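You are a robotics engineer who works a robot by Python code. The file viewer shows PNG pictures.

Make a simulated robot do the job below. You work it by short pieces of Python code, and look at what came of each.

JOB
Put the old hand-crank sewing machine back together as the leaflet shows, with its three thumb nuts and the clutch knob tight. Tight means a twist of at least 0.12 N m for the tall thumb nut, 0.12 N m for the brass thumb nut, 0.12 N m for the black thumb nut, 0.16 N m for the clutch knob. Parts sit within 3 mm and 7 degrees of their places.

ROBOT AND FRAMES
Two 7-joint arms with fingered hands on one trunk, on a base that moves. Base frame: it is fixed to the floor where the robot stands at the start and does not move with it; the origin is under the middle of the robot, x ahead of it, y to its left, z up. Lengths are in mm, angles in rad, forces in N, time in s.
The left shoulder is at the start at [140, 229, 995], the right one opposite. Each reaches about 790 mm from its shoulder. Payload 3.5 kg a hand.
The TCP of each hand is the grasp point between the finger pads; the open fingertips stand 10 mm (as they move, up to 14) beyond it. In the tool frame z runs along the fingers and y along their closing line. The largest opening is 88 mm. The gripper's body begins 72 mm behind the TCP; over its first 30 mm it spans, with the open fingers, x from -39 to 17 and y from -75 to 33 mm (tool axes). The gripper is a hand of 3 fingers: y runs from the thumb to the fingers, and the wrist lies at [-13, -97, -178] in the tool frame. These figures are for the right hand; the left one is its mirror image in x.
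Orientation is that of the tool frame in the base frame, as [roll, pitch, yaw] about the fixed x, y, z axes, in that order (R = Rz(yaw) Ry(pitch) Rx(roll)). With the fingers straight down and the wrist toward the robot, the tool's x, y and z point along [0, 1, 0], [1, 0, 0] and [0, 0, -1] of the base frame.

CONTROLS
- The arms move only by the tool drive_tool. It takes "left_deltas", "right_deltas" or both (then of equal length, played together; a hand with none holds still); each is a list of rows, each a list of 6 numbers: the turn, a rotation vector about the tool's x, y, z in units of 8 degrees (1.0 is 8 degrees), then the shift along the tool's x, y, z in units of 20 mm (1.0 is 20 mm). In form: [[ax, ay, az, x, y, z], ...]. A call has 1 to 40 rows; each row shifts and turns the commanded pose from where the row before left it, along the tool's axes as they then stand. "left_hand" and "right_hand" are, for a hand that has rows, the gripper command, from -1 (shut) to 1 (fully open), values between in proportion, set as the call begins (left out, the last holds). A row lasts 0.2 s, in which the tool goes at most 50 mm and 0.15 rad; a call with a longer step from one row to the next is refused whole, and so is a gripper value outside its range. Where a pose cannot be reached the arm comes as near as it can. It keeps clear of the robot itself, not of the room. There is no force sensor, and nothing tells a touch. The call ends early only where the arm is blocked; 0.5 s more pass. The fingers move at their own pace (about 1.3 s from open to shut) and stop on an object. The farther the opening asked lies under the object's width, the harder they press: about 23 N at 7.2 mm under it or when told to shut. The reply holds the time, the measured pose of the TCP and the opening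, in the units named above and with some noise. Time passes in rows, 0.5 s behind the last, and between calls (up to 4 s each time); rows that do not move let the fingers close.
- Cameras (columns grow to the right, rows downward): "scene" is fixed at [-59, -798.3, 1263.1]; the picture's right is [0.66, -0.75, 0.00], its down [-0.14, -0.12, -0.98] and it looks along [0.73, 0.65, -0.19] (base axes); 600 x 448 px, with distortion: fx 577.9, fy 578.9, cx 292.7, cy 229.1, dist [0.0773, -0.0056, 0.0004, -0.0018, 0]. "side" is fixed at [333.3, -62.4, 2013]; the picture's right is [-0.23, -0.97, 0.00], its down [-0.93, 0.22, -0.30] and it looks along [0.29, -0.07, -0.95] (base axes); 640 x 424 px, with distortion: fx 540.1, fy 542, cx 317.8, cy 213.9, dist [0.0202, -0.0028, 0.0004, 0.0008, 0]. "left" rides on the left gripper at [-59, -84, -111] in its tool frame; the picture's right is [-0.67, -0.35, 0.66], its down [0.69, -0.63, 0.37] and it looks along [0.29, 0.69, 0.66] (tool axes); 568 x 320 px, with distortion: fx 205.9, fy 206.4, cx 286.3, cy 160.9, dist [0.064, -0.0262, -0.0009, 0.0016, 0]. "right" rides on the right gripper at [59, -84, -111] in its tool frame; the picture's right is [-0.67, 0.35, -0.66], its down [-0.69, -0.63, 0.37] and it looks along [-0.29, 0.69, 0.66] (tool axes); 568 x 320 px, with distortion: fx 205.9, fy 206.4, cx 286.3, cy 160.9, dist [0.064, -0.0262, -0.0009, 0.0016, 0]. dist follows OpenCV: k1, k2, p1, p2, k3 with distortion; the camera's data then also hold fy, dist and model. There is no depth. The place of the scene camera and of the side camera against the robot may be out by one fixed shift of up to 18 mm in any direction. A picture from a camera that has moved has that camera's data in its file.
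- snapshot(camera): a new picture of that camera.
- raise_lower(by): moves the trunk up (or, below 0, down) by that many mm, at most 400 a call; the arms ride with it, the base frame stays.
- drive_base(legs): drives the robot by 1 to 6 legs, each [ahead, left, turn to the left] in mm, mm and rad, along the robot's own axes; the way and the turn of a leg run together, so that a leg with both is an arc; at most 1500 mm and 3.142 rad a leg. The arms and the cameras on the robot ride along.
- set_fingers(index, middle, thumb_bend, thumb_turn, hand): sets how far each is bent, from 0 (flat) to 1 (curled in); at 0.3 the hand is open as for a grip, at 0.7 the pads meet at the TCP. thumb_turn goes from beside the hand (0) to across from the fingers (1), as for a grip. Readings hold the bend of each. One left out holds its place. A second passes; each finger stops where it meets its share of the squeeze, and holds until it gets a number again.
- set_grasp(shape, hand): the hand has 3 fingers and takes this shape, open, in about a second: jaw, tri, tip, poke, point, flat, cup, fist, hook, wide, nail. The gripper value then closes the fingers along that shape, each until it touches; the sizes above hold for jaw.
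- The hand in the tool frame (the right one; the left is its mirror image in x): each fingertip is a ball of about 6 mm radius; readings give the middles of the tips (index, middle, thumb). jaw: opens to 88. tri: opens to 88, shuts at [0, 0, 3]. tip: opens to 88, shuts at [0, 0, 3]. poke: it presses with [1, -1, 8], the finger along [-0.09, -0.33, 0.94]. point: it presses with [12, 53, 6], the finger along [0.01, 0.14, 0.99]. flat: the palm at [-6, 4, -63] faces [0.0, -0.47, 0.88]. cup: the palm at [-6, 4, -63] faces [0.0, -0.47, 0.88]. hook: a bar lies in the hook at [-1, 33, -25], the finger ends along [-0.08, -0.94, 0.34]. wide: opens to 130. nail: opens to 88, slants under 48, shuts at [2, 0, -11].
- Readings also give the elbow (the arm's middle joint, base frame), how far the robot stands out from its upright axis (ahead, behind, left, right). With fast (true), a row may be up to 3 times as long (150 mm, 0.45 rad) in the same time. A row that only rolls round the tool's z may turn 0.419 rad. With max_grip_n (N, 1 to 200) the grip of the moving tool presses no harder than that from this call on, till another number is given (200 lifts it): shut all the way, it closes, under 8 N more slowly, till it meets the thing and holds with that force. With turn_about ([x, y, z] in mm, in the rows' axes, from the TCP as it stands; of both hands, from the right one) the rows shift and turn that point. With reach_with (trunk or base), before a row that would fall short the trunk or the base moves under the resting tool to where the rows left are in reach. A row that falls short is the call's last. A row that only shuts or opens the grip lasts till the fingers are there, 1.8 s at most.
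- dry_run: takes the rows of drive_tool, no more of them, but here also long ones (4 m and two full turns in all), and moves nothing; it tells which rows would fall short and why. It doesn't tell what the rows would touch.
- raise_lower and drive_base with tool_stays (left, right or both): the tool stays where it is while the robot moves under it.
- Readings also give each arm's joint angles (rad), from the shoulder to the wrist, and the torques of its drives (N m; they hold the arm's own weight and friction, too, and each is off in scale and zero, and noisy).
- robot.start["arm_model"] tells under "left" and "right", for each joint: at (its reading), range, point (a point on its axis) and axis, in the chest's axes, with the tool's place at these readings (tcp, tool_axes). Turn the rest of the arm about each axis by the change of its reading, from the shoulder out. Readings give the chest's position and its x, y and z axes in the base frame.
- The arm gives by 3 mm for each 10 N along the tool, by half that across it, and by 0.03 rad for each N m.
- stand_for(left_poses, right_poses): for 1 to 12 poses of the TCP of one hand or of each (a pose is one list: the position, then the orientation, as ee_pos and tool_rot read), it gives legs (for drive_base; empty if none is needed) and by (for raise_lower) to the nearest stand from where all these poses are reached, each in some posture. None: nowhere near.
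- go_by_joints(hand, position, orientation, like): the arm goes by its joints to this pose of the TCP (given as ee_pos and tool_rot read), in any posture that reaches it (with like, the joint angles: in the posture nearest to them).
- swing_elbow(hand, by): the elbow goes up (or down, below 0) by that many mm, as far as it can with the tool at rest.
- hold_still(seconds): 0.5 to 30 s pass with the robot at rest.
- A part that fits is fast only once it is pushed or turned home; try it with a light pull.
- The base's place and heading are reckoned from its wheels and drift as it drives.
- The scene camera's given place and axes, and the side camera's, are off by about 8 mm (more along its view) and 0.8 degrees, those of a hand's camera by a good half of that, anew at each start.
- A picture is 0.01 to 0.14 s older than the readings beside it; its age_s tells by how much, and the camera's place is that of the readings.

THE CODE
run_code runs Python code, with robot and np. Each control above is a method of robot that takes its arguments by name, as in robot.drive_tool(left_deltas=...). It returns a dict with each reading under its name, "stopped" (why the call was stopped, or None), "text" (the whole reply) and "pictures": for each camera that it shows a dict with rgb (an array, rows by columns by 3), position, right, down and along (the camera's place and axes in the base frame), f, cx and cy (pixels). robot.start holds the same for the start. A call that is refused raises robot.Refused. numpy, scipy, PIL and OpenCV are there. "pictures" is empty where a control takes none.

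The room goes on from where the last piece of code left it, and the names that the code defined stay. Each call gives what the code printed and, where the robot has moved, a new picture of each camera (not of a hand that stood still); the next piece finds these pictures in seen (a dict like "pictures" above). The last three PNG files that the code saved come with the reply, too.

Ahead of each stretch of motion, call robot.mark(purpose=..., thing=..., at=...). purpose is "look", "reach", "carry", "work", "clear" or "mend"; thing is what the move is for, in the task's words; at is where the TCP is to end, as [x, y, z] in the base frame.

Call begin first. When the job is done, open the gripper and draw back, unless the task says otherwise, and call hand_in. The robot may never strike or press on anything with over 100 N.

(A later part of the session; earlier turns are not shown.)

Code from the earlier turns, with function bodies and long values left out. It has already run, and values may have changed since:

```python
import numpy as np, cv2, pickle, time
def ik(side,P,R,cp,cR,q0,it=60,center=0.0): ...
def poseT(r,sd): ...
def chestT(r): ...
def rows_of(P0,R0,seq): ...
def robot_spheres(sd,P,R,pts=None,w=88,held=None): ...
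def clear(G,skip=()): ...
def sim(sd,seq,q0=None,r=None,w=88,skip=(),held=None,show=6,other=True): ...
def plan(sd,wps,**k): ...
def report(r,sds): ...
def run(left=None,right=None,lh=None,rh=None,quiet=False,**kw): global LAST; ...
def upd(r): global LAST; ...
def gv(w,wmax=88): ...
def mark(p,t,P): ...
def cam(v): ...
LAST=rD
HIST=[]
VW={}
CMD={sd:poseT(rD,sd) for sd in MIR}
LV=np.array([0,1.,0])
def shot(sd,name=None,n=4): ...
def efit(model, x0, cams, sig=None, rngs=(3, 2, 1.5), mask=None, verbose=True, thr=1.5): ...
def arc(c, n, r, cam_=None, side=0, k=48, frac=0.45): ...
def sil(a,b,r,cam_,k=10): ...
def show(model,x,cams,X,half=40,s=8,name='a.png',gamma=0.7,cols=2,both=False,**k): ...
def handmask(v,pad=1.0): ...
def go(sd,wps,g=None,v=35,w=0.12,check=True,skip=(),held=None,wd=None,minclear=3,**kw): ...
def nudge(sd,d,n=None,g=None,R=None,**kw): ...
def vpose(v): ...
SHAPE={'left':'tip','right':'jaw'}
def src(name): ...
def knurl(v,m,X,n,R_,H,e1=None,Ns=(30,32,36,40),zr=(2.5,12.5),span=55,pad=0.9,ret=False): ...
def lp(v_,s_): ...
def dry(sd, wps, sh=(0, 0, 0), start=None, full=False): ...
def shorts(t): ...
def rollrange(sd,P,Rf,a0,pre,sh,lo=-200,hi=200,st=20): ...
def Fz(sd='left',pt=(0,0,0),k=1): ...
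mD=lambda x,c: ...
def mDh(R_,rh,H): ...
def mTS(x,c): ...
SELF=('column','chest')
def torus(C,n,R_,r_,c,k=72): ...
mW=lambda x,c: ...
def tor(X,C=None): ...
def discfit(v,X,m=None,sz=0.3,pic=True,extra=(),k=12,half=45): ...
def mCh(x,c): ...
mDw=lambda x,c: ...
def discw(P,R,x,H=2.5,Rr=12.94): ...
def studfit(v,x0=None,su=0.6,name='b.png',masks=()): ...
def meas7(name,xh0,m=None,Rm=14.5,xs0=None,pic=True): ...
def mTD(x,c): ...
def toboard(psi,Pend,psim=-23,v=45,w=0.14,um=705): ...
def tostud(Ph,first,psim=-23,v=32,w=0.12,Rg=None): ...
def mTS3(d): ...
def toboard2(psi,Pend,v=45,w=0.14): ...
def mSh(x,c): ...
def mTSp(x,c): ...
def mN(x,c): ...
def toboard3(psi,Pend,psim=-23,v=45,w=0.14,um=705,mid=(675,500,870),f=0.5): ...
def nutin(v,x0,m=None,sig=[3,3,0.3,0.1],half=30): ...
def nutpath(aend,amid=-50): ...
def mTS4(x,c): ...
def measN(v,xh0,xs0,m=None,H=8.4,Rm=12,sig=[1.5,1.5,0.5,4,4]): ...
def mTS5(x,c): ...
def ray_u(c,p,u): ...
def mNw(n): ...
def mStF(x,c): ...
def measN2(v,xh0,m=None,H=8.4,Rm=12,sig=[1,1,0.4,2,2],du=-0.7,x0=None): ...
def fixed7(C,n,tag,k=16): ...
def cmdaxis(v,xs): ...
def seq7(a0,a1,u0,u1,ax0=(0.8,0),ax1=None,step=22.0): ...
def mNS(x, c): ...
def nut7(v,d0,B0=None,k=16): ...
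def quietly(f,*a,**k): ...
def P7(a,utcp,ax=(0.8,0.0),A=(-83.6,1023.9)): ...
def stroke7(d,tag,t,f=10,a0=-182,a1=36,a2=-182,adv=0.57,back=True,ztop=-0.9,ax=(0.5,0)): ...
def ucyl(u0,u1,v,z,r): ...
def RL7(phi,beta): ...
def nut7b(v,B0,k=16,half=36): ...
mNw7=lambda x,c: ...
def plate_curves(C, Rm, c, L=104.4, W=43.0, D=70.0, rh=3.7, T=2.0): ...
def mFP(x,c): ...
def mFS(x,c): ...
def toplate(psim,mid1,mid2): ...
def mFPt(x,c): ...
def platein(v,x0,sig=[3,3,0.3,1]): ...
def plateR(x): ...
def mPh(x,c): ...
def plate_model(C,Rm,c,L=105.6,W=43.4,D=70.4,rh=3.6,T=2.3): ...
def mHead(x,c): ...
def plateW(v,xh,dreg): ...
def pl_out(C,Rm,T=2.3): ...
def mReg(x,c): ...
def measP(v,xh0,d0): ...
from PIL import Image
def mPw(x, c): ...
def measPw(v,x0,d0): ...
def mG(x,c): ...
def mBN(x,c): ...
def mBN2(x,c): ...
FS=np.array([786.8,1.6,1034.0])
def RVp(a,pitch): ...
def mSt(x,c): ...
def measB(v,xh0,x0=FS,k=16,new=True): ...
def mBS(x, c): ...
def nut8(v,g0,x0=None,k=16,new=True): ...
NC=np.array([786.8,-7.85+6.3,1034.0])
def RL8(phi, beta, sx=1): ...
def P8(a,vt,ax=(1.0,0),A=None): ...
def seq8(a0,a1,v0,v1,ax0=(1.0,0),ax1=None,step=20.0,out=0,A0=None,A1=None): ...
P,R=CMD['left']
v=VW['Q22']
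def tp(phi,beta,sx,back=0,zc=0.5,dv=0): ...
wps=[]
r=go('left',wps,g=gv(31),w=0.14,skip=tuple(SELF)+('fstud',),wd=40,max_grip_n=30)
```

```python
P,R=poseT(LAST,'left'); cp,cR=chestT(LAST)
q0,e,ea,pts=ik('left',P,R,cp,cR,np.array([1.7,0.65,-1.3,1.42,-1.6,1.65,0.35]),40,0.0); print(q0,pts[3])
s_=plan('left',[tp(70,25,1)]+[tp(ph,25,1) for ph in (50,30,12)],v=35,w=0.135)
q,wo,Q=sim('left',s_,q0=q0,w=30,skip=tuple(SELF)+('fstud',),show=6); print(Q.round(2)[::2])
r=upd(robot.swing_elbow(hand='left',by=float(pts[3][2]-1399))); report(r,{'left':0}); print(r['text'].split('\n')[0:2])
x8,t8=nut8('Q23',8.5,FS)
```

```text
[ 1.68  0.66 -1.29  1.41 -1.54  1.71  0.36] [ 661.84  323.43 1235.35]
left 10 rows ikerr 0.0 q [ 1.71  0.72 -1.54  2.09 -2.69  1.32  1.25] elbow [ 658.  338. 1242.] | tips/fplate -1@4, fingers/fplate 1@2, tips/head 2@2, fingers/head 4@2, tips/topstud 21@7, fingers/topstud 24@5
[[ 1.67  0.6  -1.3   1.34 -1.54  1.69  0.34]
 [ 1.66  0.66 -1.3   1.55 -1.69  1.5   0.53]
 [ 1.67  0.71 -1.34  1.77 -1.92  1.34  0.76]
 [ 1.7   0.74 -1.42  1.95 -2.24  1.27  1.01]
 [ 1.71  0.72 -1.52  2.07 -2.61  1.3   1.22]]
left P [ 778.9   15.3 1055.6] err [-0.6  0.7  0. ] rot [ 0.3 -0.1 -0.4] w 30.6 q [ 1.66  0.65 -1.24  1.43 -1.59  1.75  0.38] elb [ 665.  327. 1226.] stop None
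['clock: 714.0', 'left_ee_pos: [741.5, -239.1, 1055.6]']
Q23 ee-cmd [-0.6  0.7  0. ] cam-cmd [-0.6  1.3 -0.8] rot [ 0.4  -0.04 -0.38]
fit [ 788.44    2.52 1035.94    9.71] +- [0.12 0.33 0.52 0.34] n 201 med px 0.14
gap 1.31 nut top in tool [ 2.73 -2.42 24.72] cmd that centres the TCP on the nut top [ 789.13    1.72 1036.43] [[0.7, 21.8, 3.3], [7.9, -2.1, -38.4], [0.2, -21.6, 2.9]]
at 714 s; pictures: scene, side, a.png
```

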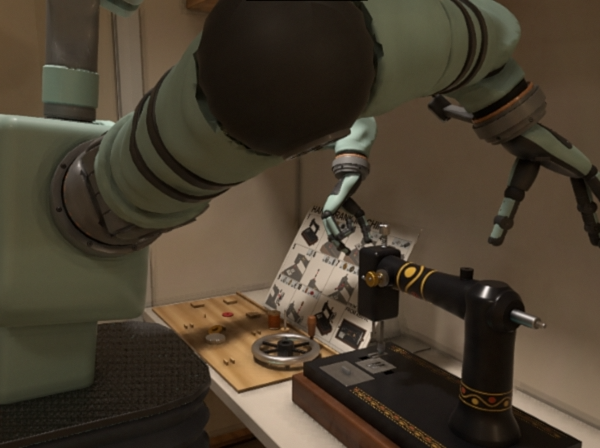

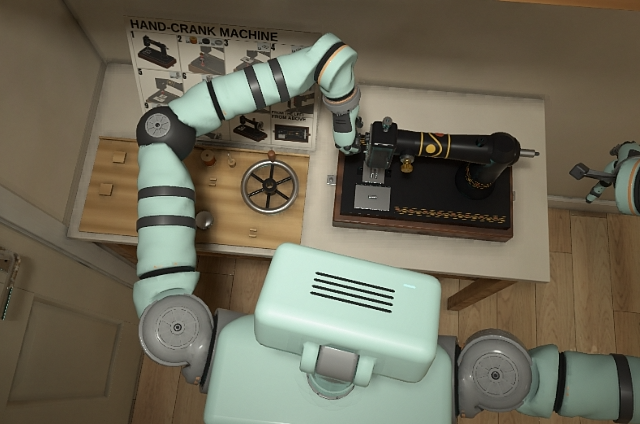

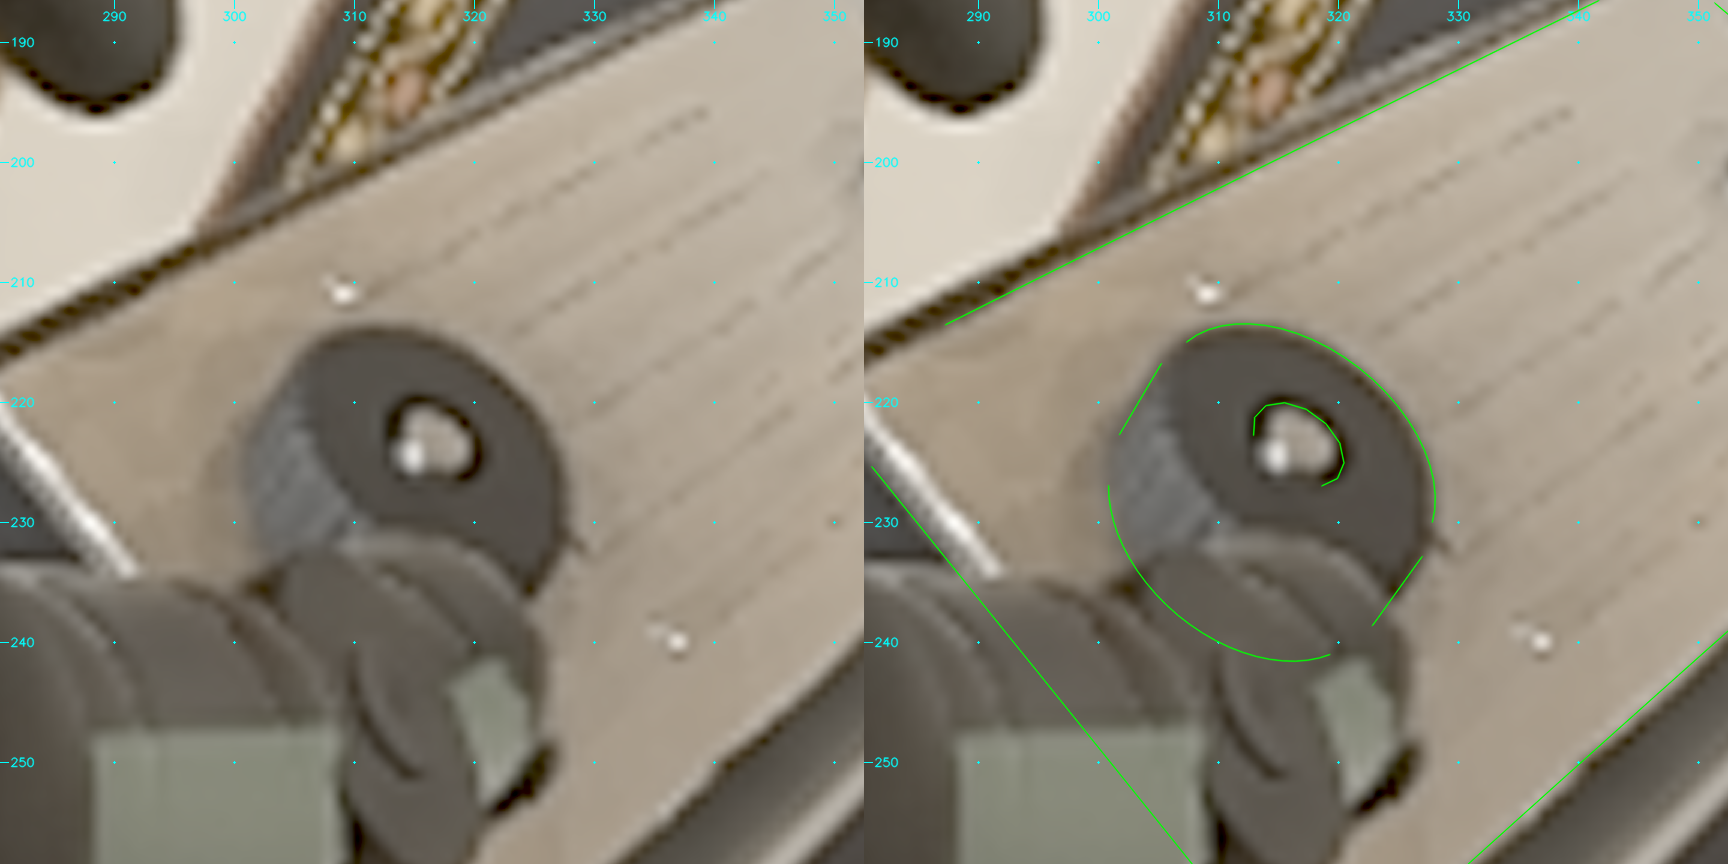

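```python
for i,h in enumerate(HIST):
    if h.get('left_shape')=='tip' and h.get('left_width',99)<33:
        print(i,h.get('clock'),h['left_width'],h['left_fingertips'][0],h['left_fingertips'][2],h['left_bend'])
for be in (18,22,25,30):
    out=[]
    for ph in (70,55,40,25,10):
        P,R=tp(ph,be,1,zc=1.5,dv=-0.6); cl=clear(robot_spheres('left',P,R,None,17),tuple(SELF)+('fstud',)); out.append((round(cl[('fingers','fplate')],1),round(cl[('fingers','head')],1),round(cl[('palm','head')],1)))
    print(be,out)
```

```text
20 40.8 28.5 [-0.1, 17.4, 2.7] [-0.2, -21.9, 2.0] [0.59, 0.94, 0.56, 1.0]
21 42.5 26.1 [-0.1, 17.4, 2.7] [-0.9, -21.1, 3.1] [0.58, 1.0, 0.57, 1.0]
22 46.3 26.1 [-0.1, 17.4, 2.7] [-0.9, -21.1, 3.1] [0.58, 1.0, 0.57, 1.0]
23 47.4 26.1 [-0.1, 17.4, 2.7] [-0.9, -21.1, 3.1] [0.58, 1.0, 0.57, 1.0]
24 49.1 25.9 [0.2, 18.4, 3.6] [-0.9, -21.1, 3.1] [0.58, 1.0, 0.57, 1.0]
25 50.0 26.1 [0.4, 19.0, 4.3] [2.0, -21.4, 2.7] [0.58, 1.0, 0.59, 1.0]
26 50.6 25.5 [0.4, 19.0, 4.3] [0.8, -21.3, 2.8] [0.58, 1.0, 0.59, 1.0]
27 51.2 25.5 [-0.5, 18.9, 3.8] [0.8, -21.3, 2.8] [0.58, 1.0, 0.59, 1.0]
30 57.2 32.2 [-0.4, 21.5, 2.2] [0.8, -22.6, 2.8] [0.55, 0.93, 0.55, 1.0]
31 58.4 32.2 [-0.4, 21.5, 2.2] [0.8, -22.6, 2.8] [0.55, 0.93, 0.55, 1.0]
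32 59.9 15.3 [-0.8, 12.0, 2.3] [0.9, -15.1, 2.3] [0.64, 0.96, 0.63, 1.0]
33 60.8 15.1 [-0.8, 12.0, 2.3] [0.9, -15.1, 2.3] [0.64, 1.0, 0.63, 1.0]
34 64.4 15.1 [-0.8, 12.0, 2.3] [-1.0, -15.3, 2.1] [0.64, 1.0, 0.63, 1.0]
35 65.3 15.1 [-0.8, 12.0, 2.3] [-1.0, -15.3, 2.1] [0.64, 1.0, 0.63, 1.0]
36 66.6 15.0 [-0.8, 12.0, 2.3] [-1.0, -15.3, 2.1] [0.64, 1.0, 0.63, 1.0]
37 68.2 31.1 [-0.1, 20.6, 2.8] [0.1, -22.1, 3.3] [0.56, 0.93, 0.56, 1.0]
38 69.5 30.9 [-0.1, 20.6, 2.8] [0.1, -22.1, 3.3] [0.56, 0.93, 0.56, 1.0]
39 70.1 30.9 [-0.1, 20.6, 2.8] [0.1, -22.1, 3.3] [0.56, 0.93, 0.56, 1.0]
54 97.9 24.9 [0.1, 19.3, 3.9] [0.4, -19.2, 1.4] [0.58, 0.93, 0.59, 1.0]
55 99.8 25.3 [0.1, 19.3, 3.9] [0.4, -19.2, 1.4] [0.57, 0.93, 0.58, 1.0]
56 101.5 25.3 [0.1, 19.3, 3.9] [0.0, -19.5, 2.1] [0.58, 0.93, 0.58, 1.0]
57 101.9 25.4 [0.1, 19.3, 3.9] [0.0, -19.5, 2.1] [0.57, 0.93, 0.58, 1.0]
58 102.8 8.1 [-0.4, 10.9, 4.4] [0.3, -13.8, 3.0] [0.63, 0.93, 0.64, 1.0]
59 109.3 9.9 [0.3, 10.1, 2.7] [0.1, -11.6, 1.7] [0.66, 1.0, 0.64, 1.0]
60 110.6 11.1 [0.3, 10.1, 2.7] [-0.5, -13.0, 2.2] [0.65, 1.0, 0.64, 1.0]
61 111.5 11.4 [0.3, 10.1, 2.7] [-0.5, -13.0, 2.2] [0.65, 1.0, 0.64, 1.0]
62 112.6 10.4 [0.3, 10.1, 2.7] [-0.5, -13.0, 2.2] [0.65, 0.99, 0.64, 1.0]
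63 113.2 10.0 [0.3, 10.1, 2.7] [-0.5, -13.0, 2.2] [0.65, 0.99, 0.65, 1.0]
65 116.1 25.3 [-0.1, 19.1, 2.9] [-0.2, -20.4, 2.9] [0.58, 0.94, 0.59, 1.0]
71 134.0 31.4 [-0.7, 15.0, 1.7] [0.8, -23.4, 2.0] [0.64, 1.0, 0.53, 1.0]
91 161.2 26.9 [0.6, 19.2, 3.4] [0.3, -18.7, 2.1] [0.58, 0.93, 0.58, 1.0]
92 162.2 26.9 [0.6, 19.2, 3.4] [0.3, -18.7, 2.1] [0.58, 0.93, 0.58, 1.0]
93 164.2 9.9 [-1.7, 8.0, 2.9] [-0.1, -10.8, 2.0] [0.69, 0.98, 0.64, 1.0]
94 170.3 10.2 [-1.7, 8.0, 2.9] [-0.7, -10.8, 2.1] [0.69, 1.0, 0.64, 1.0]
95 171.5 10.2 [-1.7, 8.0, 2.9] [-0.7, -10.8, 2.1] [0.69, 1.0, 0.64, 1.0]
96 172.6 10.0 [-1.7, 8.0, 2.9] [0.6, -11.1, 1.7] [0.69, 1.0, 0.64, 1.0]
97 173.3 10.0 [-1.7, 8.0, 2.9] [0.6, -11.1, 1.7] [0.69, 1.0, 0.64, 1.0]
98 174.0 8.8 [-1.7, 8.0, 2.9] [0.5, -9.9, 0.6] [0.68, 1.0, 0.65, 1.0]
99 174.6 8.2 [-1.7, 8.0, 2.9] [0.5, -9.9, 0.6] [0.68, 1.0, 0.65, 1.0]
100 175.3 8.2 [-1.7, 8.0, 2.9] [2.0, -10.1, 1.6] [0.68, 1.0, 0.65, 1.0]
101 176.2 8.0 [-1.3, 3.6, 1.9] [-0.3, -7.2, 1.3] [0.71, 1.0, 0.66, 1.0]
102 177.7 23.7 [0.1, 16.7, 2.9] [-0.5, -18.4, 1.6] [0.59, 0.94, 0.59, 1.0]
103 178.5 24.7 [0.1, 16.7, 2.9] [-0.5, -18.4, 1.6] [0.59, 0.93, 0.59, 1.0]
104 180.8 2.3 [-1.7, 3.0, 3.2] [0.4, -6.4, 2.9] [0.71, 0.99, 0.68, 1.0]
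105 181.4 2.1 [-1.7, 3.0, 3.2] [0.4, -6.4, 2.9] [0.71, 1.0, 0.68, 1.0]
106 182.2 9.1 [-1.7, 7.5, 2.6] [0.5, -9.8, 1.9] [0.69, 1.0, 0.65, 1.0]
107 182.9 23.5 [-0.4, 18.3, 2.8] [-0.2, -18.4, 2.7] [0.58, 0.94, 0.61, 1.0]
108 184.2 23.4 [-0.4, 18.3, 2.8] [-0.2, -18.4, 2.7] [0.59, 0.93, 0.61, 1.0]
109 186.4 6.1 [-0.6, 8.6, 2.7] [0.6, -8.9, 2.2] [0.68, 1.0, 0.67, 1.0]
110 187.5 6.2 [-0.6, 8.6, 2.7] [0.6, -8.9, 2.2] [0.68, 1.0, 0.67, 1.0]
111 188.4 6.1 [-1.1, 7.7, 3.5] [0.6, -8.9, 2.2] [0.68, 1.0, 0.67, 1.0]
112 189.4 5.7 [-1.1, 9.1, 3.1] [3.0, -8.4, 1.6] [0.66, 1.0, 0.67, 1.0]
113 190.2 5.7 [-1.1, 9.1, 3.1] [0.0, -8.5, 1.7] [0.67, 1.0, 0.67, 1.0]
114 190.7 5.1 [-1.1, 9.1, 3.1] [0.0, -8.5, 1.7] [0.67, 1.0, 0.67, 1.0]
115 191.5 11.4 [-0.7, 11.1, 2.9] [0.3, -11.3, 2.2] [0.64, 1.0, 0.65, 1.0]
116 196.1 28.1 [0.1, 19.0, 3.1] [0.2, -19.9, 1.8] [0.58, 0.93, 0.57, 1.0]
117 197.4 19.9 [0.3, 16.3, 2.8] [0.2, -17.1, 3.1] [0.6, 0.93, 0.61, 1.0]
118 198.7 8.1 [-0.8, 7.9, 3.1] [0.4, -8.9, 2.3] [0.68, 0.96, 0.66, 1.0]
119 203.5 0.0 [-0.2, 3.5, 3.4] [1.4, -5.0, 3.1] [0.69, 0.94, 0.7, 1.0]
173 330.9 30.9 [0.1, 22.1, 2.6] [0.4, -22.4, 3.4] [0.55, 0.93, 0.56, 1.0]
174 332.2 14.3 [-6.8, 9.8, 3.1] [-0.8, -13.6, 2.2] [0.66, 0.95, 0.63, 1.0]
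175 333.3 11.8 [-1.4, 9.1, 2.0] [-2.1, -12.2, 2.4] [0.68, 1.0, 0.64, 1.0]
176 334.4 11.1 [-1.4, 9.1, 2.0] [-3.1, -10.4, 2.0] [0.68, 1.0, 0.64, 1.0]
177 335.0 11.0 [0.0, 11.3, 3.8] [-2.7, -10.4, 2.1] [0.65, 1.0, 0.65, 1.0]
178 335.7 10.6 [0.0, 11.3, 3.8] [-0.6, -10.0, 1.8] [0.65, 1.0, 0.65, 1.0]
179 335.9 10.6 [0.0, 11.3, 3.8] [-0.6, -10.0, 1.8] [0.65, 1.0, 0.65, 1.0]
181 339.3 25.2 [0.5, 17.1, 2.6] [-0.1, -16.6, 2.2] [0.6, 0.94, 0.58, 1.0]
182 340.2 14.5 [-1.0, 8.4, 0.5] [-0.7, -9.8, 0.9] [0.7, 0.98, 0.63, 1.0]
183 340.9 12.2 [-1.6, 5.4, 0.9] [-1.4, -13.9, 2.8] [0.71, 1.0, 0.62, 1.0]
184 341.8 11.3 [-2.8, 4.1, 0.2] [0.1, -16.3, 1.9] [0.72, 1.0, 0.61, 1.0]
185 342.8 11.4 [-2.1, 2.8, 0.4] [-1.0, -17.6, 2.9] [0.72, 1.0, 0.61, 1.0]
186 343.7 20.8 [-1.1, 9.8, 1.6] [-0.9, -22.3, 3.5] [0.68, 1.0, 0.58, 1.0]
214 370.0 29.5 [-1.2, 17.3, 3.9] [0.2, -20.0, 1.8] [0.59, 0.93, 0.56, 1.0]
215 370.7 17.2 [-1.3, 7.0, 0.7] [0.3, -16.6, 2.1] [0.71, 0.98, 0.6, 1.0]
216 372.0 16.5 [0.3, 15.8, 3.2] [-0.1, -7.5, 0.0] [0.62, 1.0, 0.64, 1.0]
217 373.0 16.2 [0.3, 15.8, 3.2] [-0.1, -7.2, -0.6] [0.62, 1.0, 0.65, 1.0]
218 373.9 17.5 [-1.2, 18.8, 4.0] [-1.5, -1.8, -1.9] [0.57, 1.0, 0.66, 1.0]
219 374.9 16.2 [-1.3, 20.3, 4.0] [-1.6, -1.8, -0.9] [0.57, 1.0, 0.67, 1.0]
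220 376.0 15.4 [0.9, 20.5, 4.0] [1.0, -1.9, -1.8] [0.56, 1.0, 0.67, 1.0]
221 376.5 15.4 [0.9, 20.5, 4.0] [1.0, -1.9, -1.8] [0.56, 1.0, 0.67, 1.0]
222 377.4 17.3 [-0.3, 19.7, 3.4] [-1.3, -0.7, -1.9] [0.56, 1.0, 0.66, 1.0]
223 377.9 17.5 [-0.3, 19.7, 3.4] [-2.1, -1.6, -1.9] [0.56, 1.0, 0.66, 1.0]
224 379.2 16.9 [0.9, 18.7, 4.1] [-2.0, -3.0, -2.3] [0.57, 1.0, 0.66, 1.0]
343 606.7 32.2 [0.6, 22.0, 3.1] [0.2, -23.4, 3.6] [0.55, 0.93, 0.56, 1.0]
344 607.8 32.2 [0.6, 22.0, 3.1] [0.2, -23.4, 3.6] [0.55, 0.93, 0.56, 1.0]
345 610.5 14.2 [-1.5, 12.6, 3.2] [0.0, -12.6, 1.9] [0.65, 1.0, 0.62, 1.0]
346 611.4 14.2 [-0.5, 12.2, 2.7] [-2.4, -13.4, 2.3] [0.65, 1.0, 0.63, 1.0]
347 612.1 13.3 [-1.3, 11.0, 1.8] [-2.4, -10.6, 1.7] [0.66, 1.0, 0.64, 1.0]
348 612.7 12.8 [0.2, 12.0, 3.0] [-2.4, -10.6, 1.7] [0.66, 1.0, 0.64, 1.0]
395 712.4 30.6 [0.7, 21.8, 3.3] [0.2, -21.6, 2.9] [0.55, 0.93, 0.57, 1.0]
396 714.0 30.6 [0.7, 21.8, 3.3] [0.2, -21.6, 2.9] [0.55, 0.93, 0.57, 1.0]
18 [(-0.1, 2.3, 31.4), (-0.1, 1.2, 26.9), (-0.1, 1.3, 26.6), (-0.0, 1.9, 30.3), (-0.1, 2.0, 32.5)]
22 [(0.3, 3.5, 33.1), (0.3, 3.5, 28.8), (0.3, 3.5, 28.5), (0.4, 3.5, 32.1), (0.4, 3.5, 34.0)]
25 [(0.6, 3.8, 34.4), (0.6, 3.8, 30.4), (0.6, 3.8, 30.1), (0.7, 3.8, 33.5), (0.6, 3.8, 35.3)]
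30 [(1.1, 4.3, 36.7), (1.1, 4.3, 33.1), (1.1, 4.3, 32.9), (1.1, 4.3, 36.0), (1.1, 4.3, 37.5)]
at 714 s; pictures: none, as the robot has not moved
```

```python
NCc=np.array([788.6,-0.95,1035.4]); R8=RL8(70,22,1); Pf=NCc-R8@np.array([0,0,1.0])
s_=plan('left',[(Pf+[0,5,0]-R8[:,2]*6,R8),(Pf+[0,1.0,0],R8)],v=10,w=0.1)
r=run(left=s_); print(Fz(),r['left_fingertips'])
def nut8b(v,x0=None,k=16,new=True,gap=0.3):
    if new: shot('left',v,k)
    c=cam(v); c['mask']=handmask(v,0.9)
    x=efit(mBS,[*(FS+[1,0.5,1] if x0 is None else x0),8.4+gap],[c],[1.2,1.0,1.2,0.25],(2.5,2,1.5),thr=0.8)
    P,R=vpose(v); top_=x[:3]+[0,x[3]-9.45,0]; ball=P+R@np.array([0,0,3.0]); h=ball[1]-(x[1]-9.45)
    t=R.T@(top_-[0,1.7,0]-P); print('ball centre over plate %.2f'%h,'axis point (6.7 high) in tool',t.round(2),LAST['left_fingertips'])
    show(mBS,x,[c],top_,36,12,'a.png',0.5,both=True); return x,t
x8,t8=nut8b('Q24')
```

```text
NOTE ["left joints allow a turn about the tool's z of: [2.967, -2.269]"]
left P [ 785.1    0.1 1036. ] err [-3.1 -0.3 -0.3] rot [ 0.3  0.3 -0.2] w 30.6 q [ 1.67  0.57 -1.28  1.34 -1.61  1.74  0.39] elb [ 667.  302. 1223.] stop None
[ 0.2  0.3 -0.3] [[0.7, 21.8, 3.3], [7.9, -2.1, -38.4], [0.2, -21.6, 2.9]]
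Q24 ee-cmd [-3.1 -0.3 -0.3] cam-cmd [-3.3 -0.5 -0.9] rot [ 0.19  0.15 -0.17]
fit [ 787.51    2.72 1034.26    8.95] +- [0.14 0.36 0.5  0.22] n 177 med px 0.27
ball centre over plate 5.61 axis point (6.7 high) in tool [-1.29 -1.82  1.81] [[0.7, 21.8, 3.3], [7.9, -2.1, -38.4], [0.2, -21.6, 2.9]]
at 716 s; pictures: scene, left, side, a.png
```

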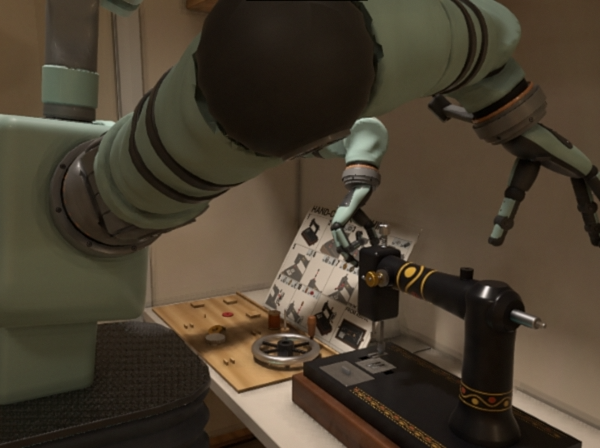

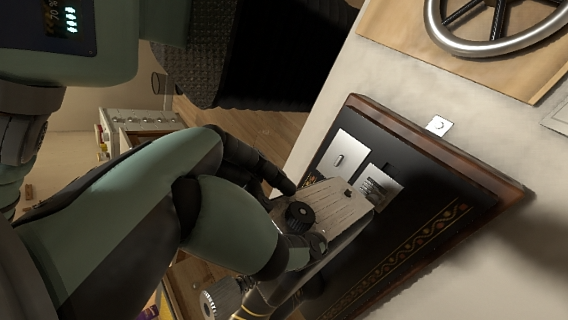

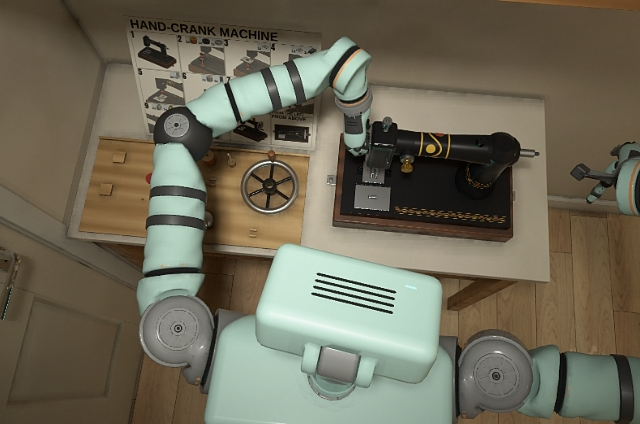

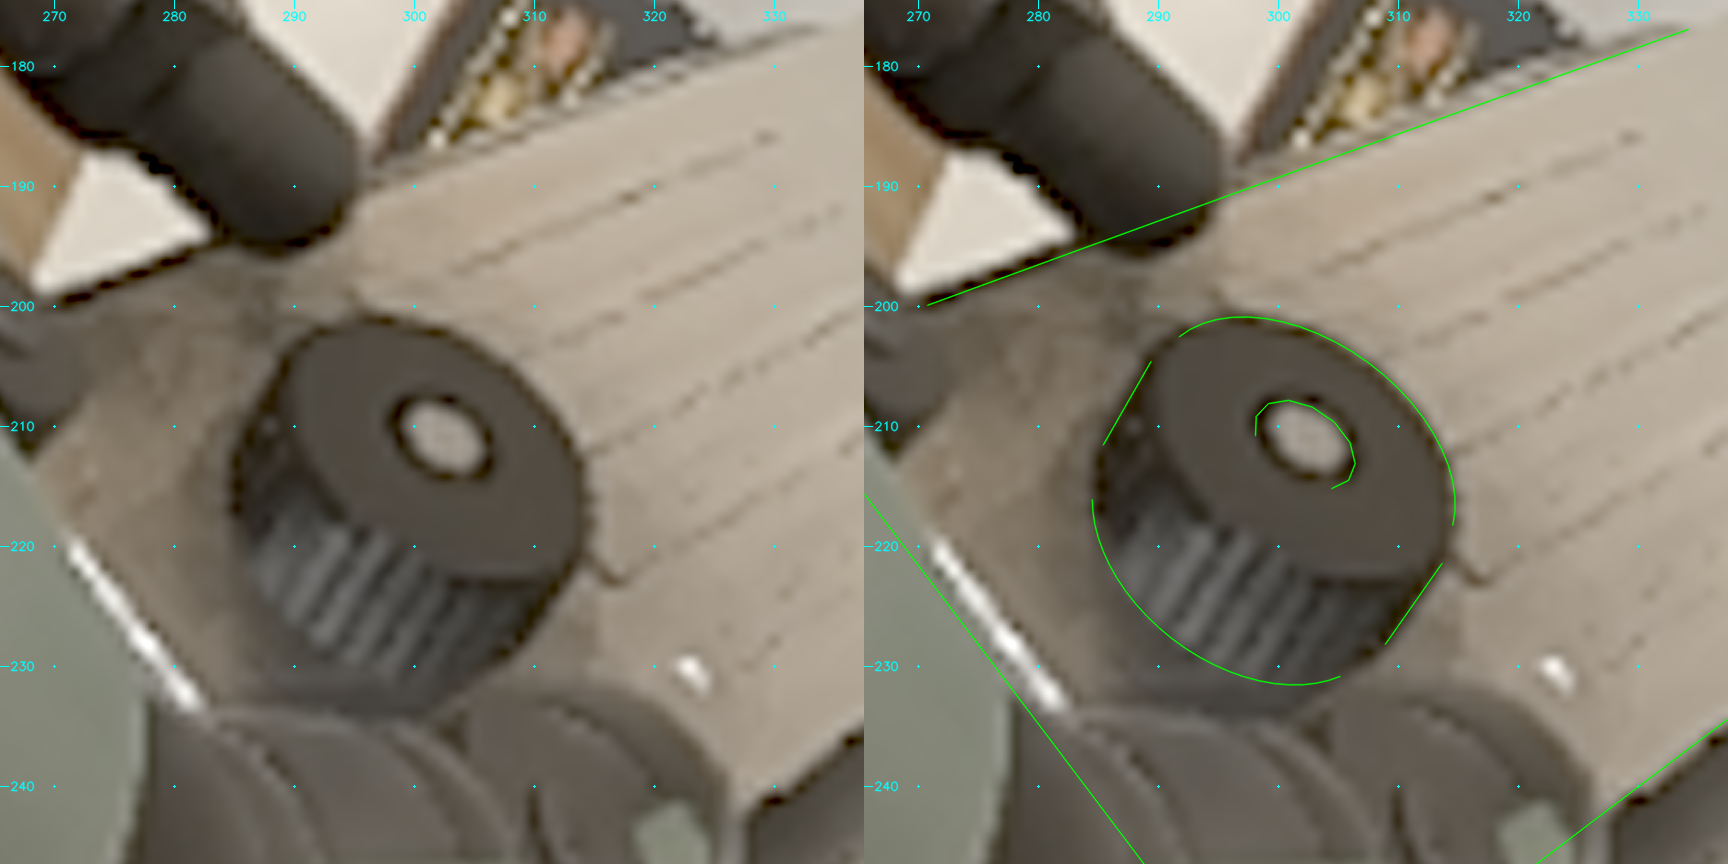

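```python
mark('work','black thumb nut',CMD['left'][0])
r=nudge('left',R8@np.array([0,-1.2,1.3])+[0,-1.0,0],n=1); print(Fz(),r['left_fingertips'])
x8,t8=nut8b('Q25',x8[:3])
mK8=lambda x,c: [arc(np.array(x[:3]),LV,3.0,c,-1,20,frac=0.7),arc(np.array(x[:3]),LV,9.0,c,-1)]+sil(np.array(x[:3]),np.array(x[:3])-LV*8.4,9.4,c,10)
print(LV)
for k in ('Q22','Q23','Q24','Q25'): print(k,knurl(k,mK8,FS+[0.7,0,0.5],LV,9.4,8.4,Ns=(24,28,30,32,36,40),zr=(1.2,7.4)))
```

```text
NOTE ["left joints allow a turn about the tool's z of: [2.967, -2.269]"]
left P [ 785.9   -1.1 1035.5] err [-3.9 -0.  -0. ] rot [ 0.3  0.3 -0.2] w 31.1 q [ 1.68  0.56 -1.28  1.33 -1.61  1.75  0.38] elb [ 670.  303. 1222.] stop None
[-0.5  2.5  0.4] [[-0.5, 22.3, 3.3], [7.9, -2.1, -38.4], [-0.7, -21.9, 2.5]]
Q25 ee-cmd [-3.9 -0.  -0. ] cam-cmd [-2.8 -0.2  0. ] rot [ 0.13  0.16 -0.18]
fit [ 787.07    2.11 1034.03    8.91] +- [0.15 0.41 0.49 0.23] n 192 med px 0.34
ball centre over plate 5.06 axis point (6.7 high) in tool [-1.57 -0.09  1.12] [[-0.5, 22.3, 3.3], [7.9, -2.1, -38.4], [-0.7, -21.9, 2.5]]
[0. 1. 0.]
Q22 ([(24, np.float64(0.21), 139), (28, np.float64(0.35), -79), (30, np.float64(0.25), -121), (32, np.float64(0.38), 176), (36, np.float64(0.02), -171), (40, np.float64(0.04), 55)], 102, -130)
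Q23 ([(24, np.float64(0.53), 4), (28, np.float64(0.55), 110), (30, np.float64(0.51), -17), (32, np.float64(0.45), -143), (36, np.float64(0.29), -33), (40, np.float64(0.17), 73)], 17, -74)
Q24 ([(24, np.float64(0.19), 159), (28, np.float64(0.37), 100), (30, np.float64(0.42), -130), (32, np.float64(0.34), 5), (36, np.float64(0.19), -89), (40, np.float64(0.08), -99)], 145, -69)
Q25 ([(24, np.float64(0.19), -111), (28, np.float64(0.35), 123), (30, np.float64(0.39), -128), (32, np.float64(0.35), -12), (36, np.float64(0.16), -125), (40, np.float64(0.04), -144)], 176, -68)
at 716 s; pictures: scene, side, a.png
```

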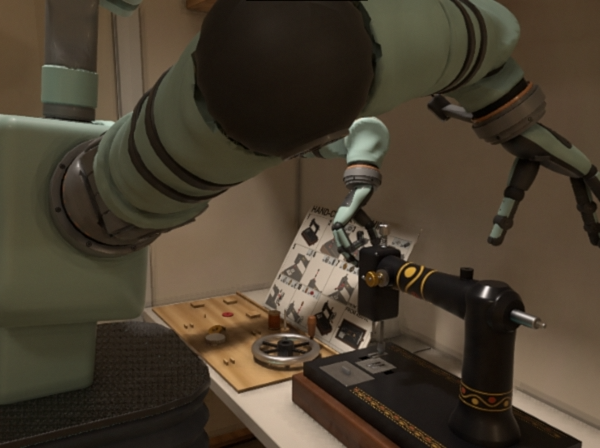

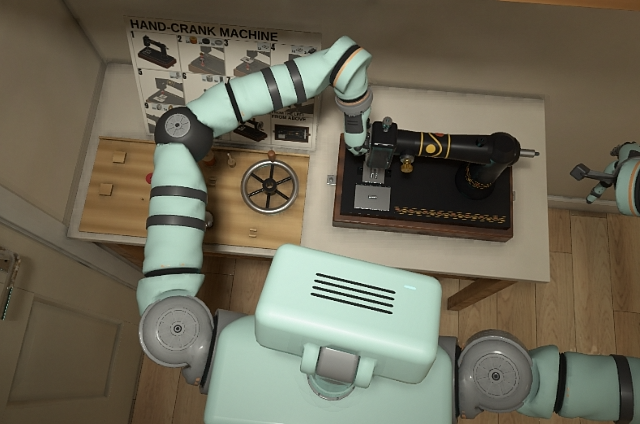

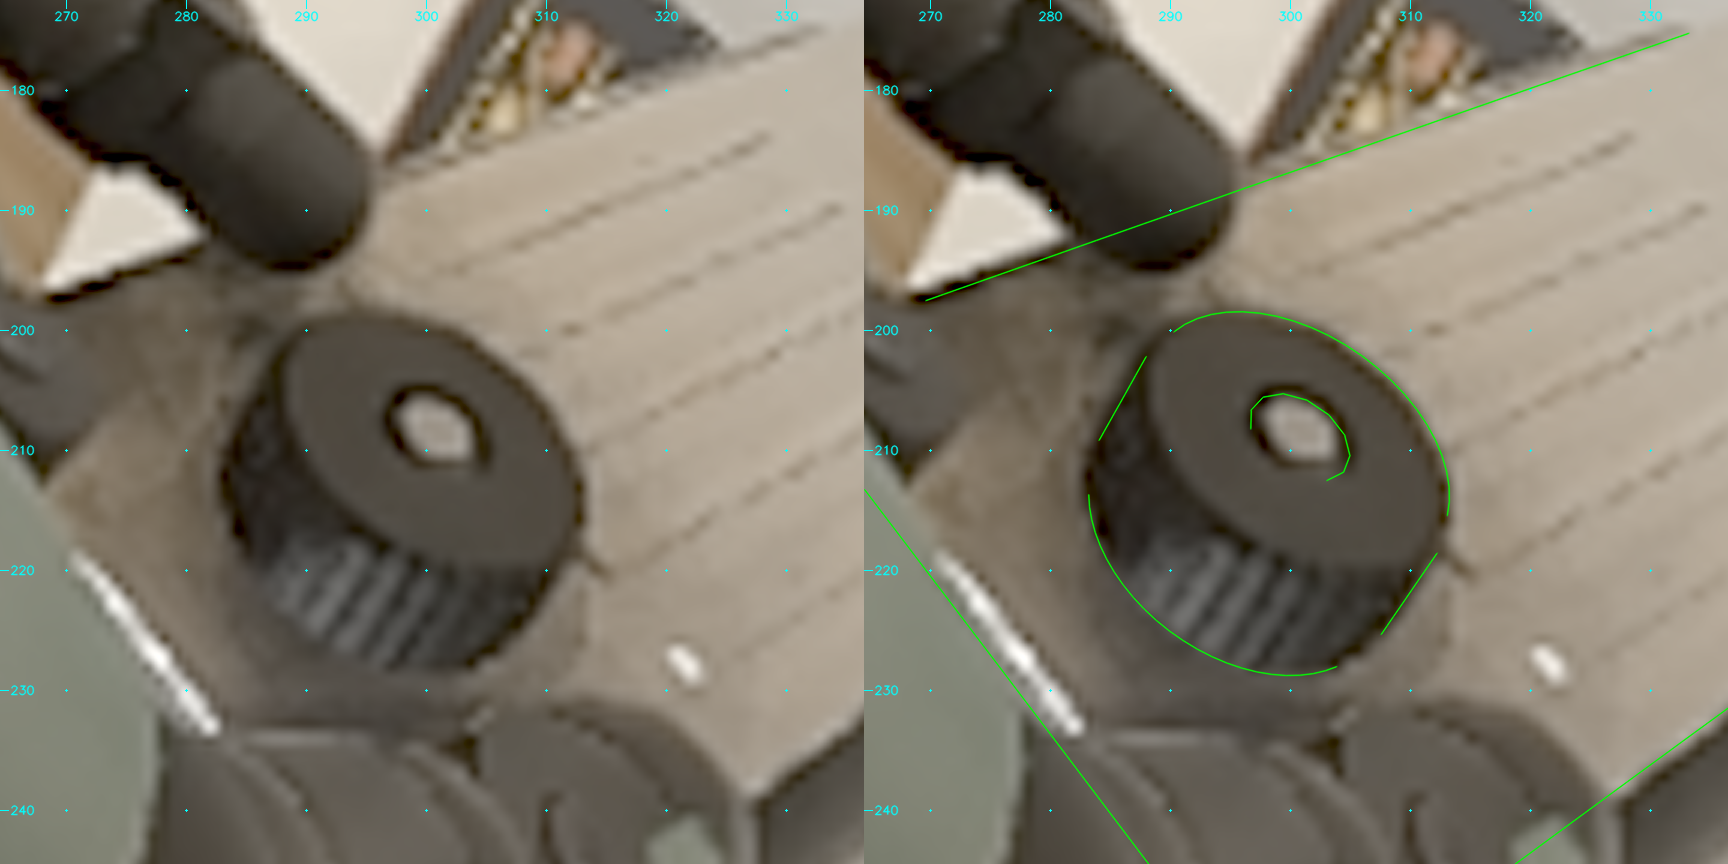

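```python
r=run(left=[CMD['left']]*5,lh=-1,max_grip_n=200); print(Fz(),r['left_fingertips'],r['left_width'])
x8,t8=nut8b('Q26',x8[:3])
def kn8(k): 
    o=knurl(k,mK8,FS+[0.7,0,0.5],LV,9.4,8.4,Ns=(30,),zr=(1.2,7.4)); return o
print(kn8('Q26'))
```

```text
NOTE ["left joints allow a turn about the tool's z of: [2.967, -2.269]"]
left P [ 788.1   -0.6 1035.7] err [-1.7  0.4  0.2] rot [ 0.2  0.2 -0.1] w 23.6 q [ 1.68  0.56 -1.28  1.33 -1.61  1.75  0.38] elb [ 670.  303. 1222.] stop None
[ 0.9  3.3 -0.7] [[-1.0, 15.4, 2.6], [7.4, -2.8, -42.2], [-1.4, -18.8, 1.5]] 23.6
Q26 ee-cmd [-1.7  0.4  0.2] cam-cmd [-2.1 -0.4 -0.4] rot [ 0.19  0.09 -0.12]
fit [ 787.67    2.14 1033.84    8.78] +- [0.14 0.36 0.48 0.23] n 176 med px 0.28
ball centre over plate 5.12 axis point (6.7 high) in tool [-1.29  0.8   0.95] [[-1.0, 15.4, 2.6], [7.4, -2.8, -42.2], [-1.4, -18.8, 1.5]]
([(30, np.float64(0.37), -39)], 131, -68)
at 718 s; pictures: scene, left, side, a.png
```

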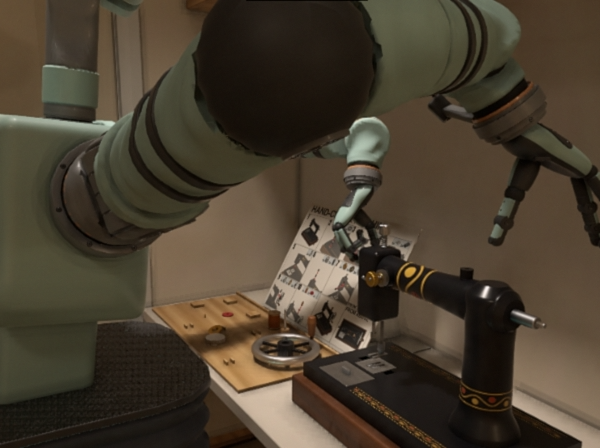

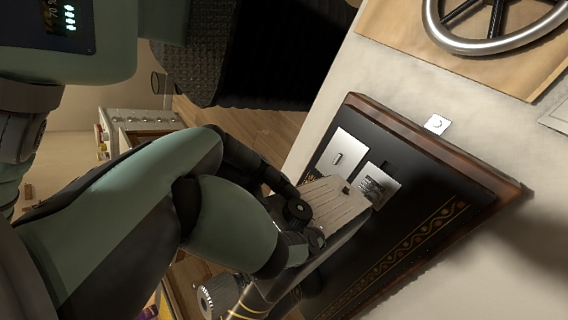

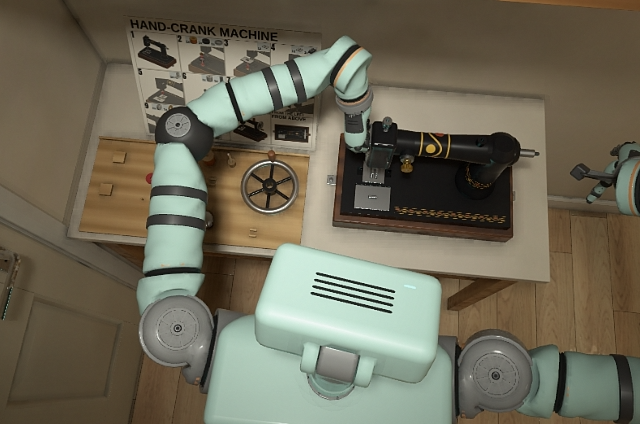

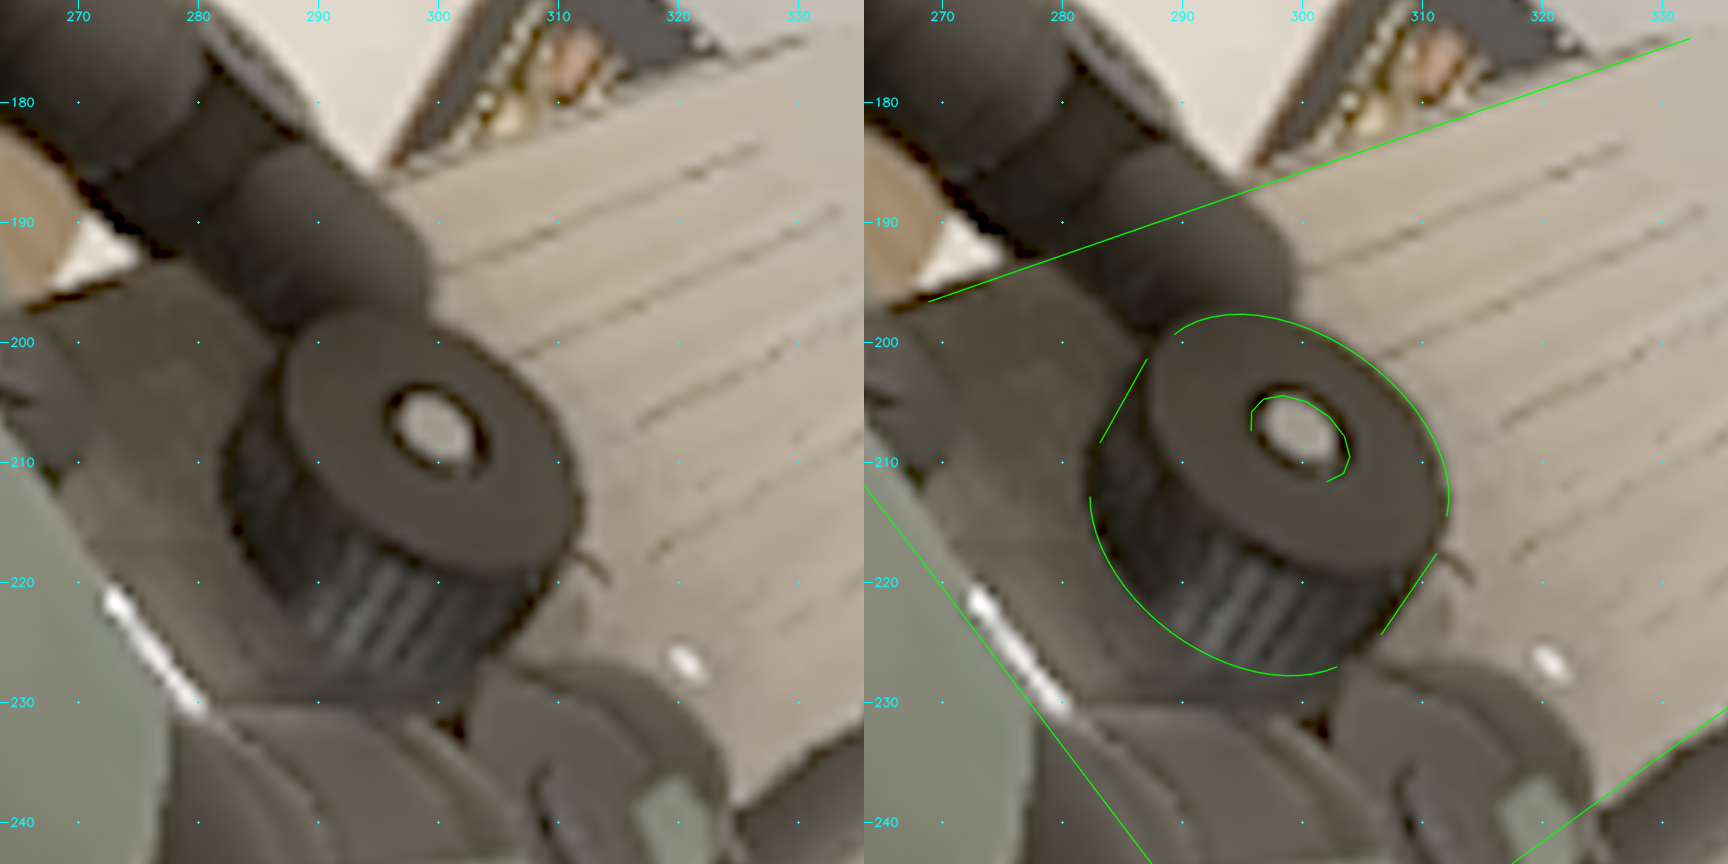

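```python
P,R=CMD['left']
r=run(left=[(P+[0,1.2,0]+R@np.array([0,0.5,0]),R)]*4,lh=-1,max_grip_n=200); print(Fz(),r['left_fingertips'],r['left_width'])
x8,t8=nut8b('Q27',x8[:3]); print(kn8('Q27'))
```

```text
NOTE ["left joints allow a turn about the tool's z of: [2.967, -2.269]"]
left P [ 787.3   -0.9 1034.9] err [-2.1 -1.1 -0.5] rot [ 0.2  0.2 -0.1] w 19.4 q [ 1.67  0.57 -1.28  1.33 -1.61  1.74  0.38] elb [ 670.  301. 1225.] stop None
[ 1.5  0.2 -1.1] [[-1.6, 13.2, 3.4], [8.3, -1.9, -46.9], [-1.4, -19.1, 3.3]] 19.4
Q27 ee-cmd [-2.1 -1.1 -0.5] cam-cmd [-0.5 -0.8 -0.9] rot [ 0.14 -0.06  0.02]
fit [ 787.91    2.76 1034.07    8.81] +- [0.13 0.34 0.49 0.22] n 167 med px 0.24
ball centre over plate 4.78 axis point (6.7 high) in tool [-1.31  0.36  0.01] [[-1.6, 13.2, 3.4], [8.3, -1.9, -46.9], [-1.4, -19.1, 3.3]]
([(30, np.float64(0.29), -152)], 105, -68)
at 719 s; pictures: scene, left, side, a.png
```

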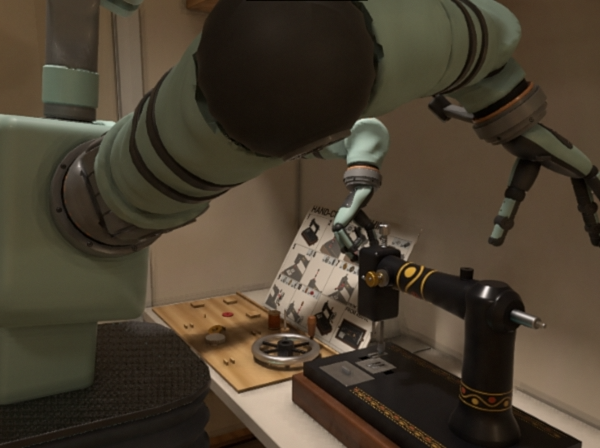

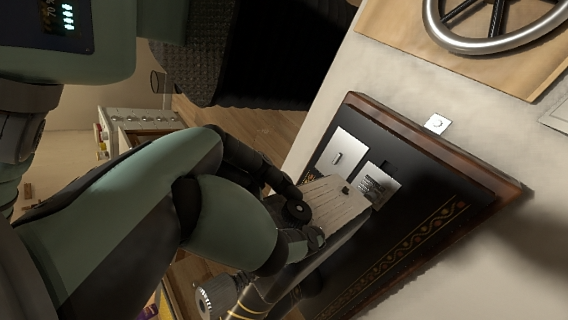

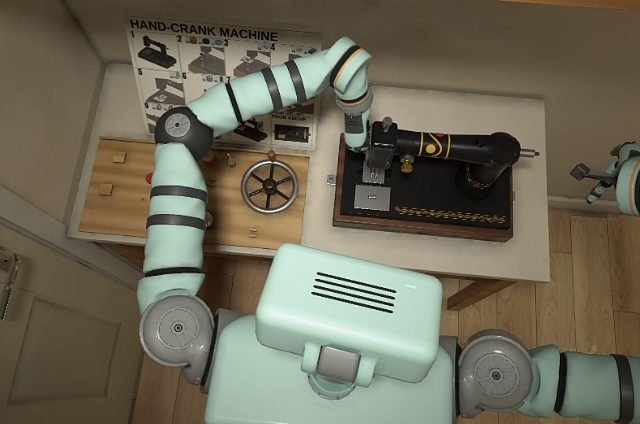

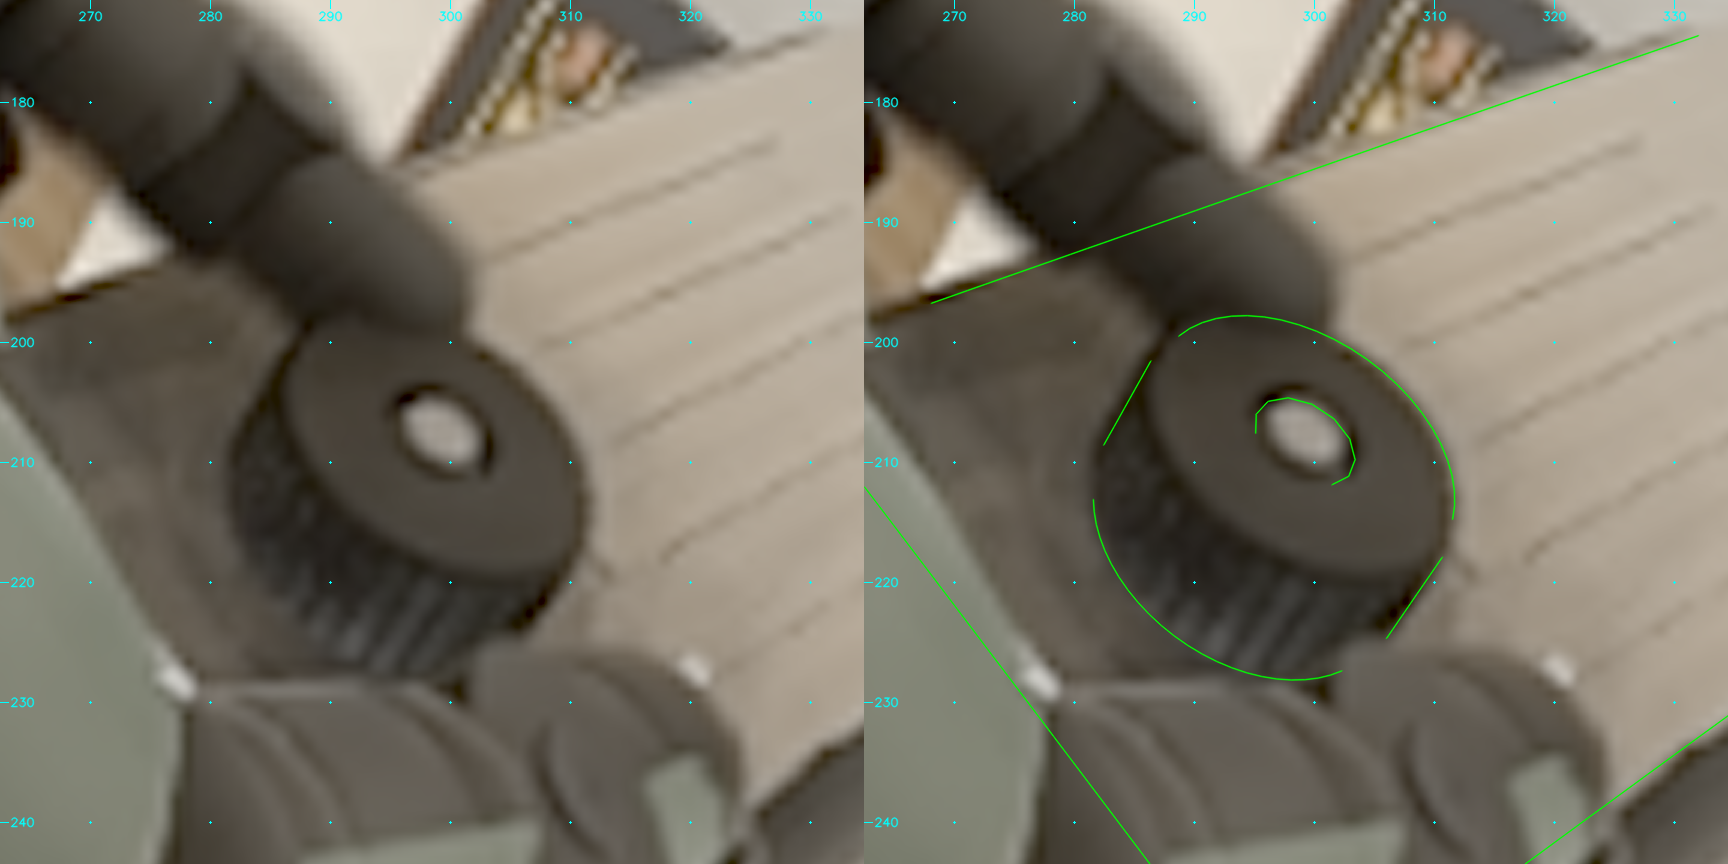

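```python
r=upd(robot.hold_still(seconds=1.0)); print(Fz(),r['left_fingertips'],r['left_width'],r['left_bend'])
x8,t8=nut8b('Q28',x8[:3]); print(kn8('Q28'))
v=VW['Q28']
Image.fromarray((np.clip(v['f32']/255,0,1)**0.6*255).astype(np.uint8)[150:300,220:380]).resize((1280,1200),Image.LANCZOS).save('b.png')
```

```text
[ 1.9  0.6 -2.9] [[-0.7, 12.6, 2.9], [7.0, -1.9, -49.7], [-1.4, -19.1, 3.3]] 17.5 [0.63, 1.0, 0.6, 1.0]
Q28 ee-cmd [-2.3 -0.7 -0.7] cam-cmd [-2.6 -0.7 -0.1] rot [ 0.18  0.1  -0.2 ]
fit [ 786.84    2.2  1034.39    8.82] +- [0.15 0.37 0.56 0.22] n 157 med px 0.24
ball centre over plate 5.56 axis point (6.7 high) in tool [-0.61  0.29  0.35] [[-0.7, 12.6, 2.9], [7.0, -1.9, -49.7], [-1.4, -19.1, 3.3]]
([(30, np.float64(0.16), -84)], 61, -68)
at 721 s; pictures: scene, side, a.png, b.png
```

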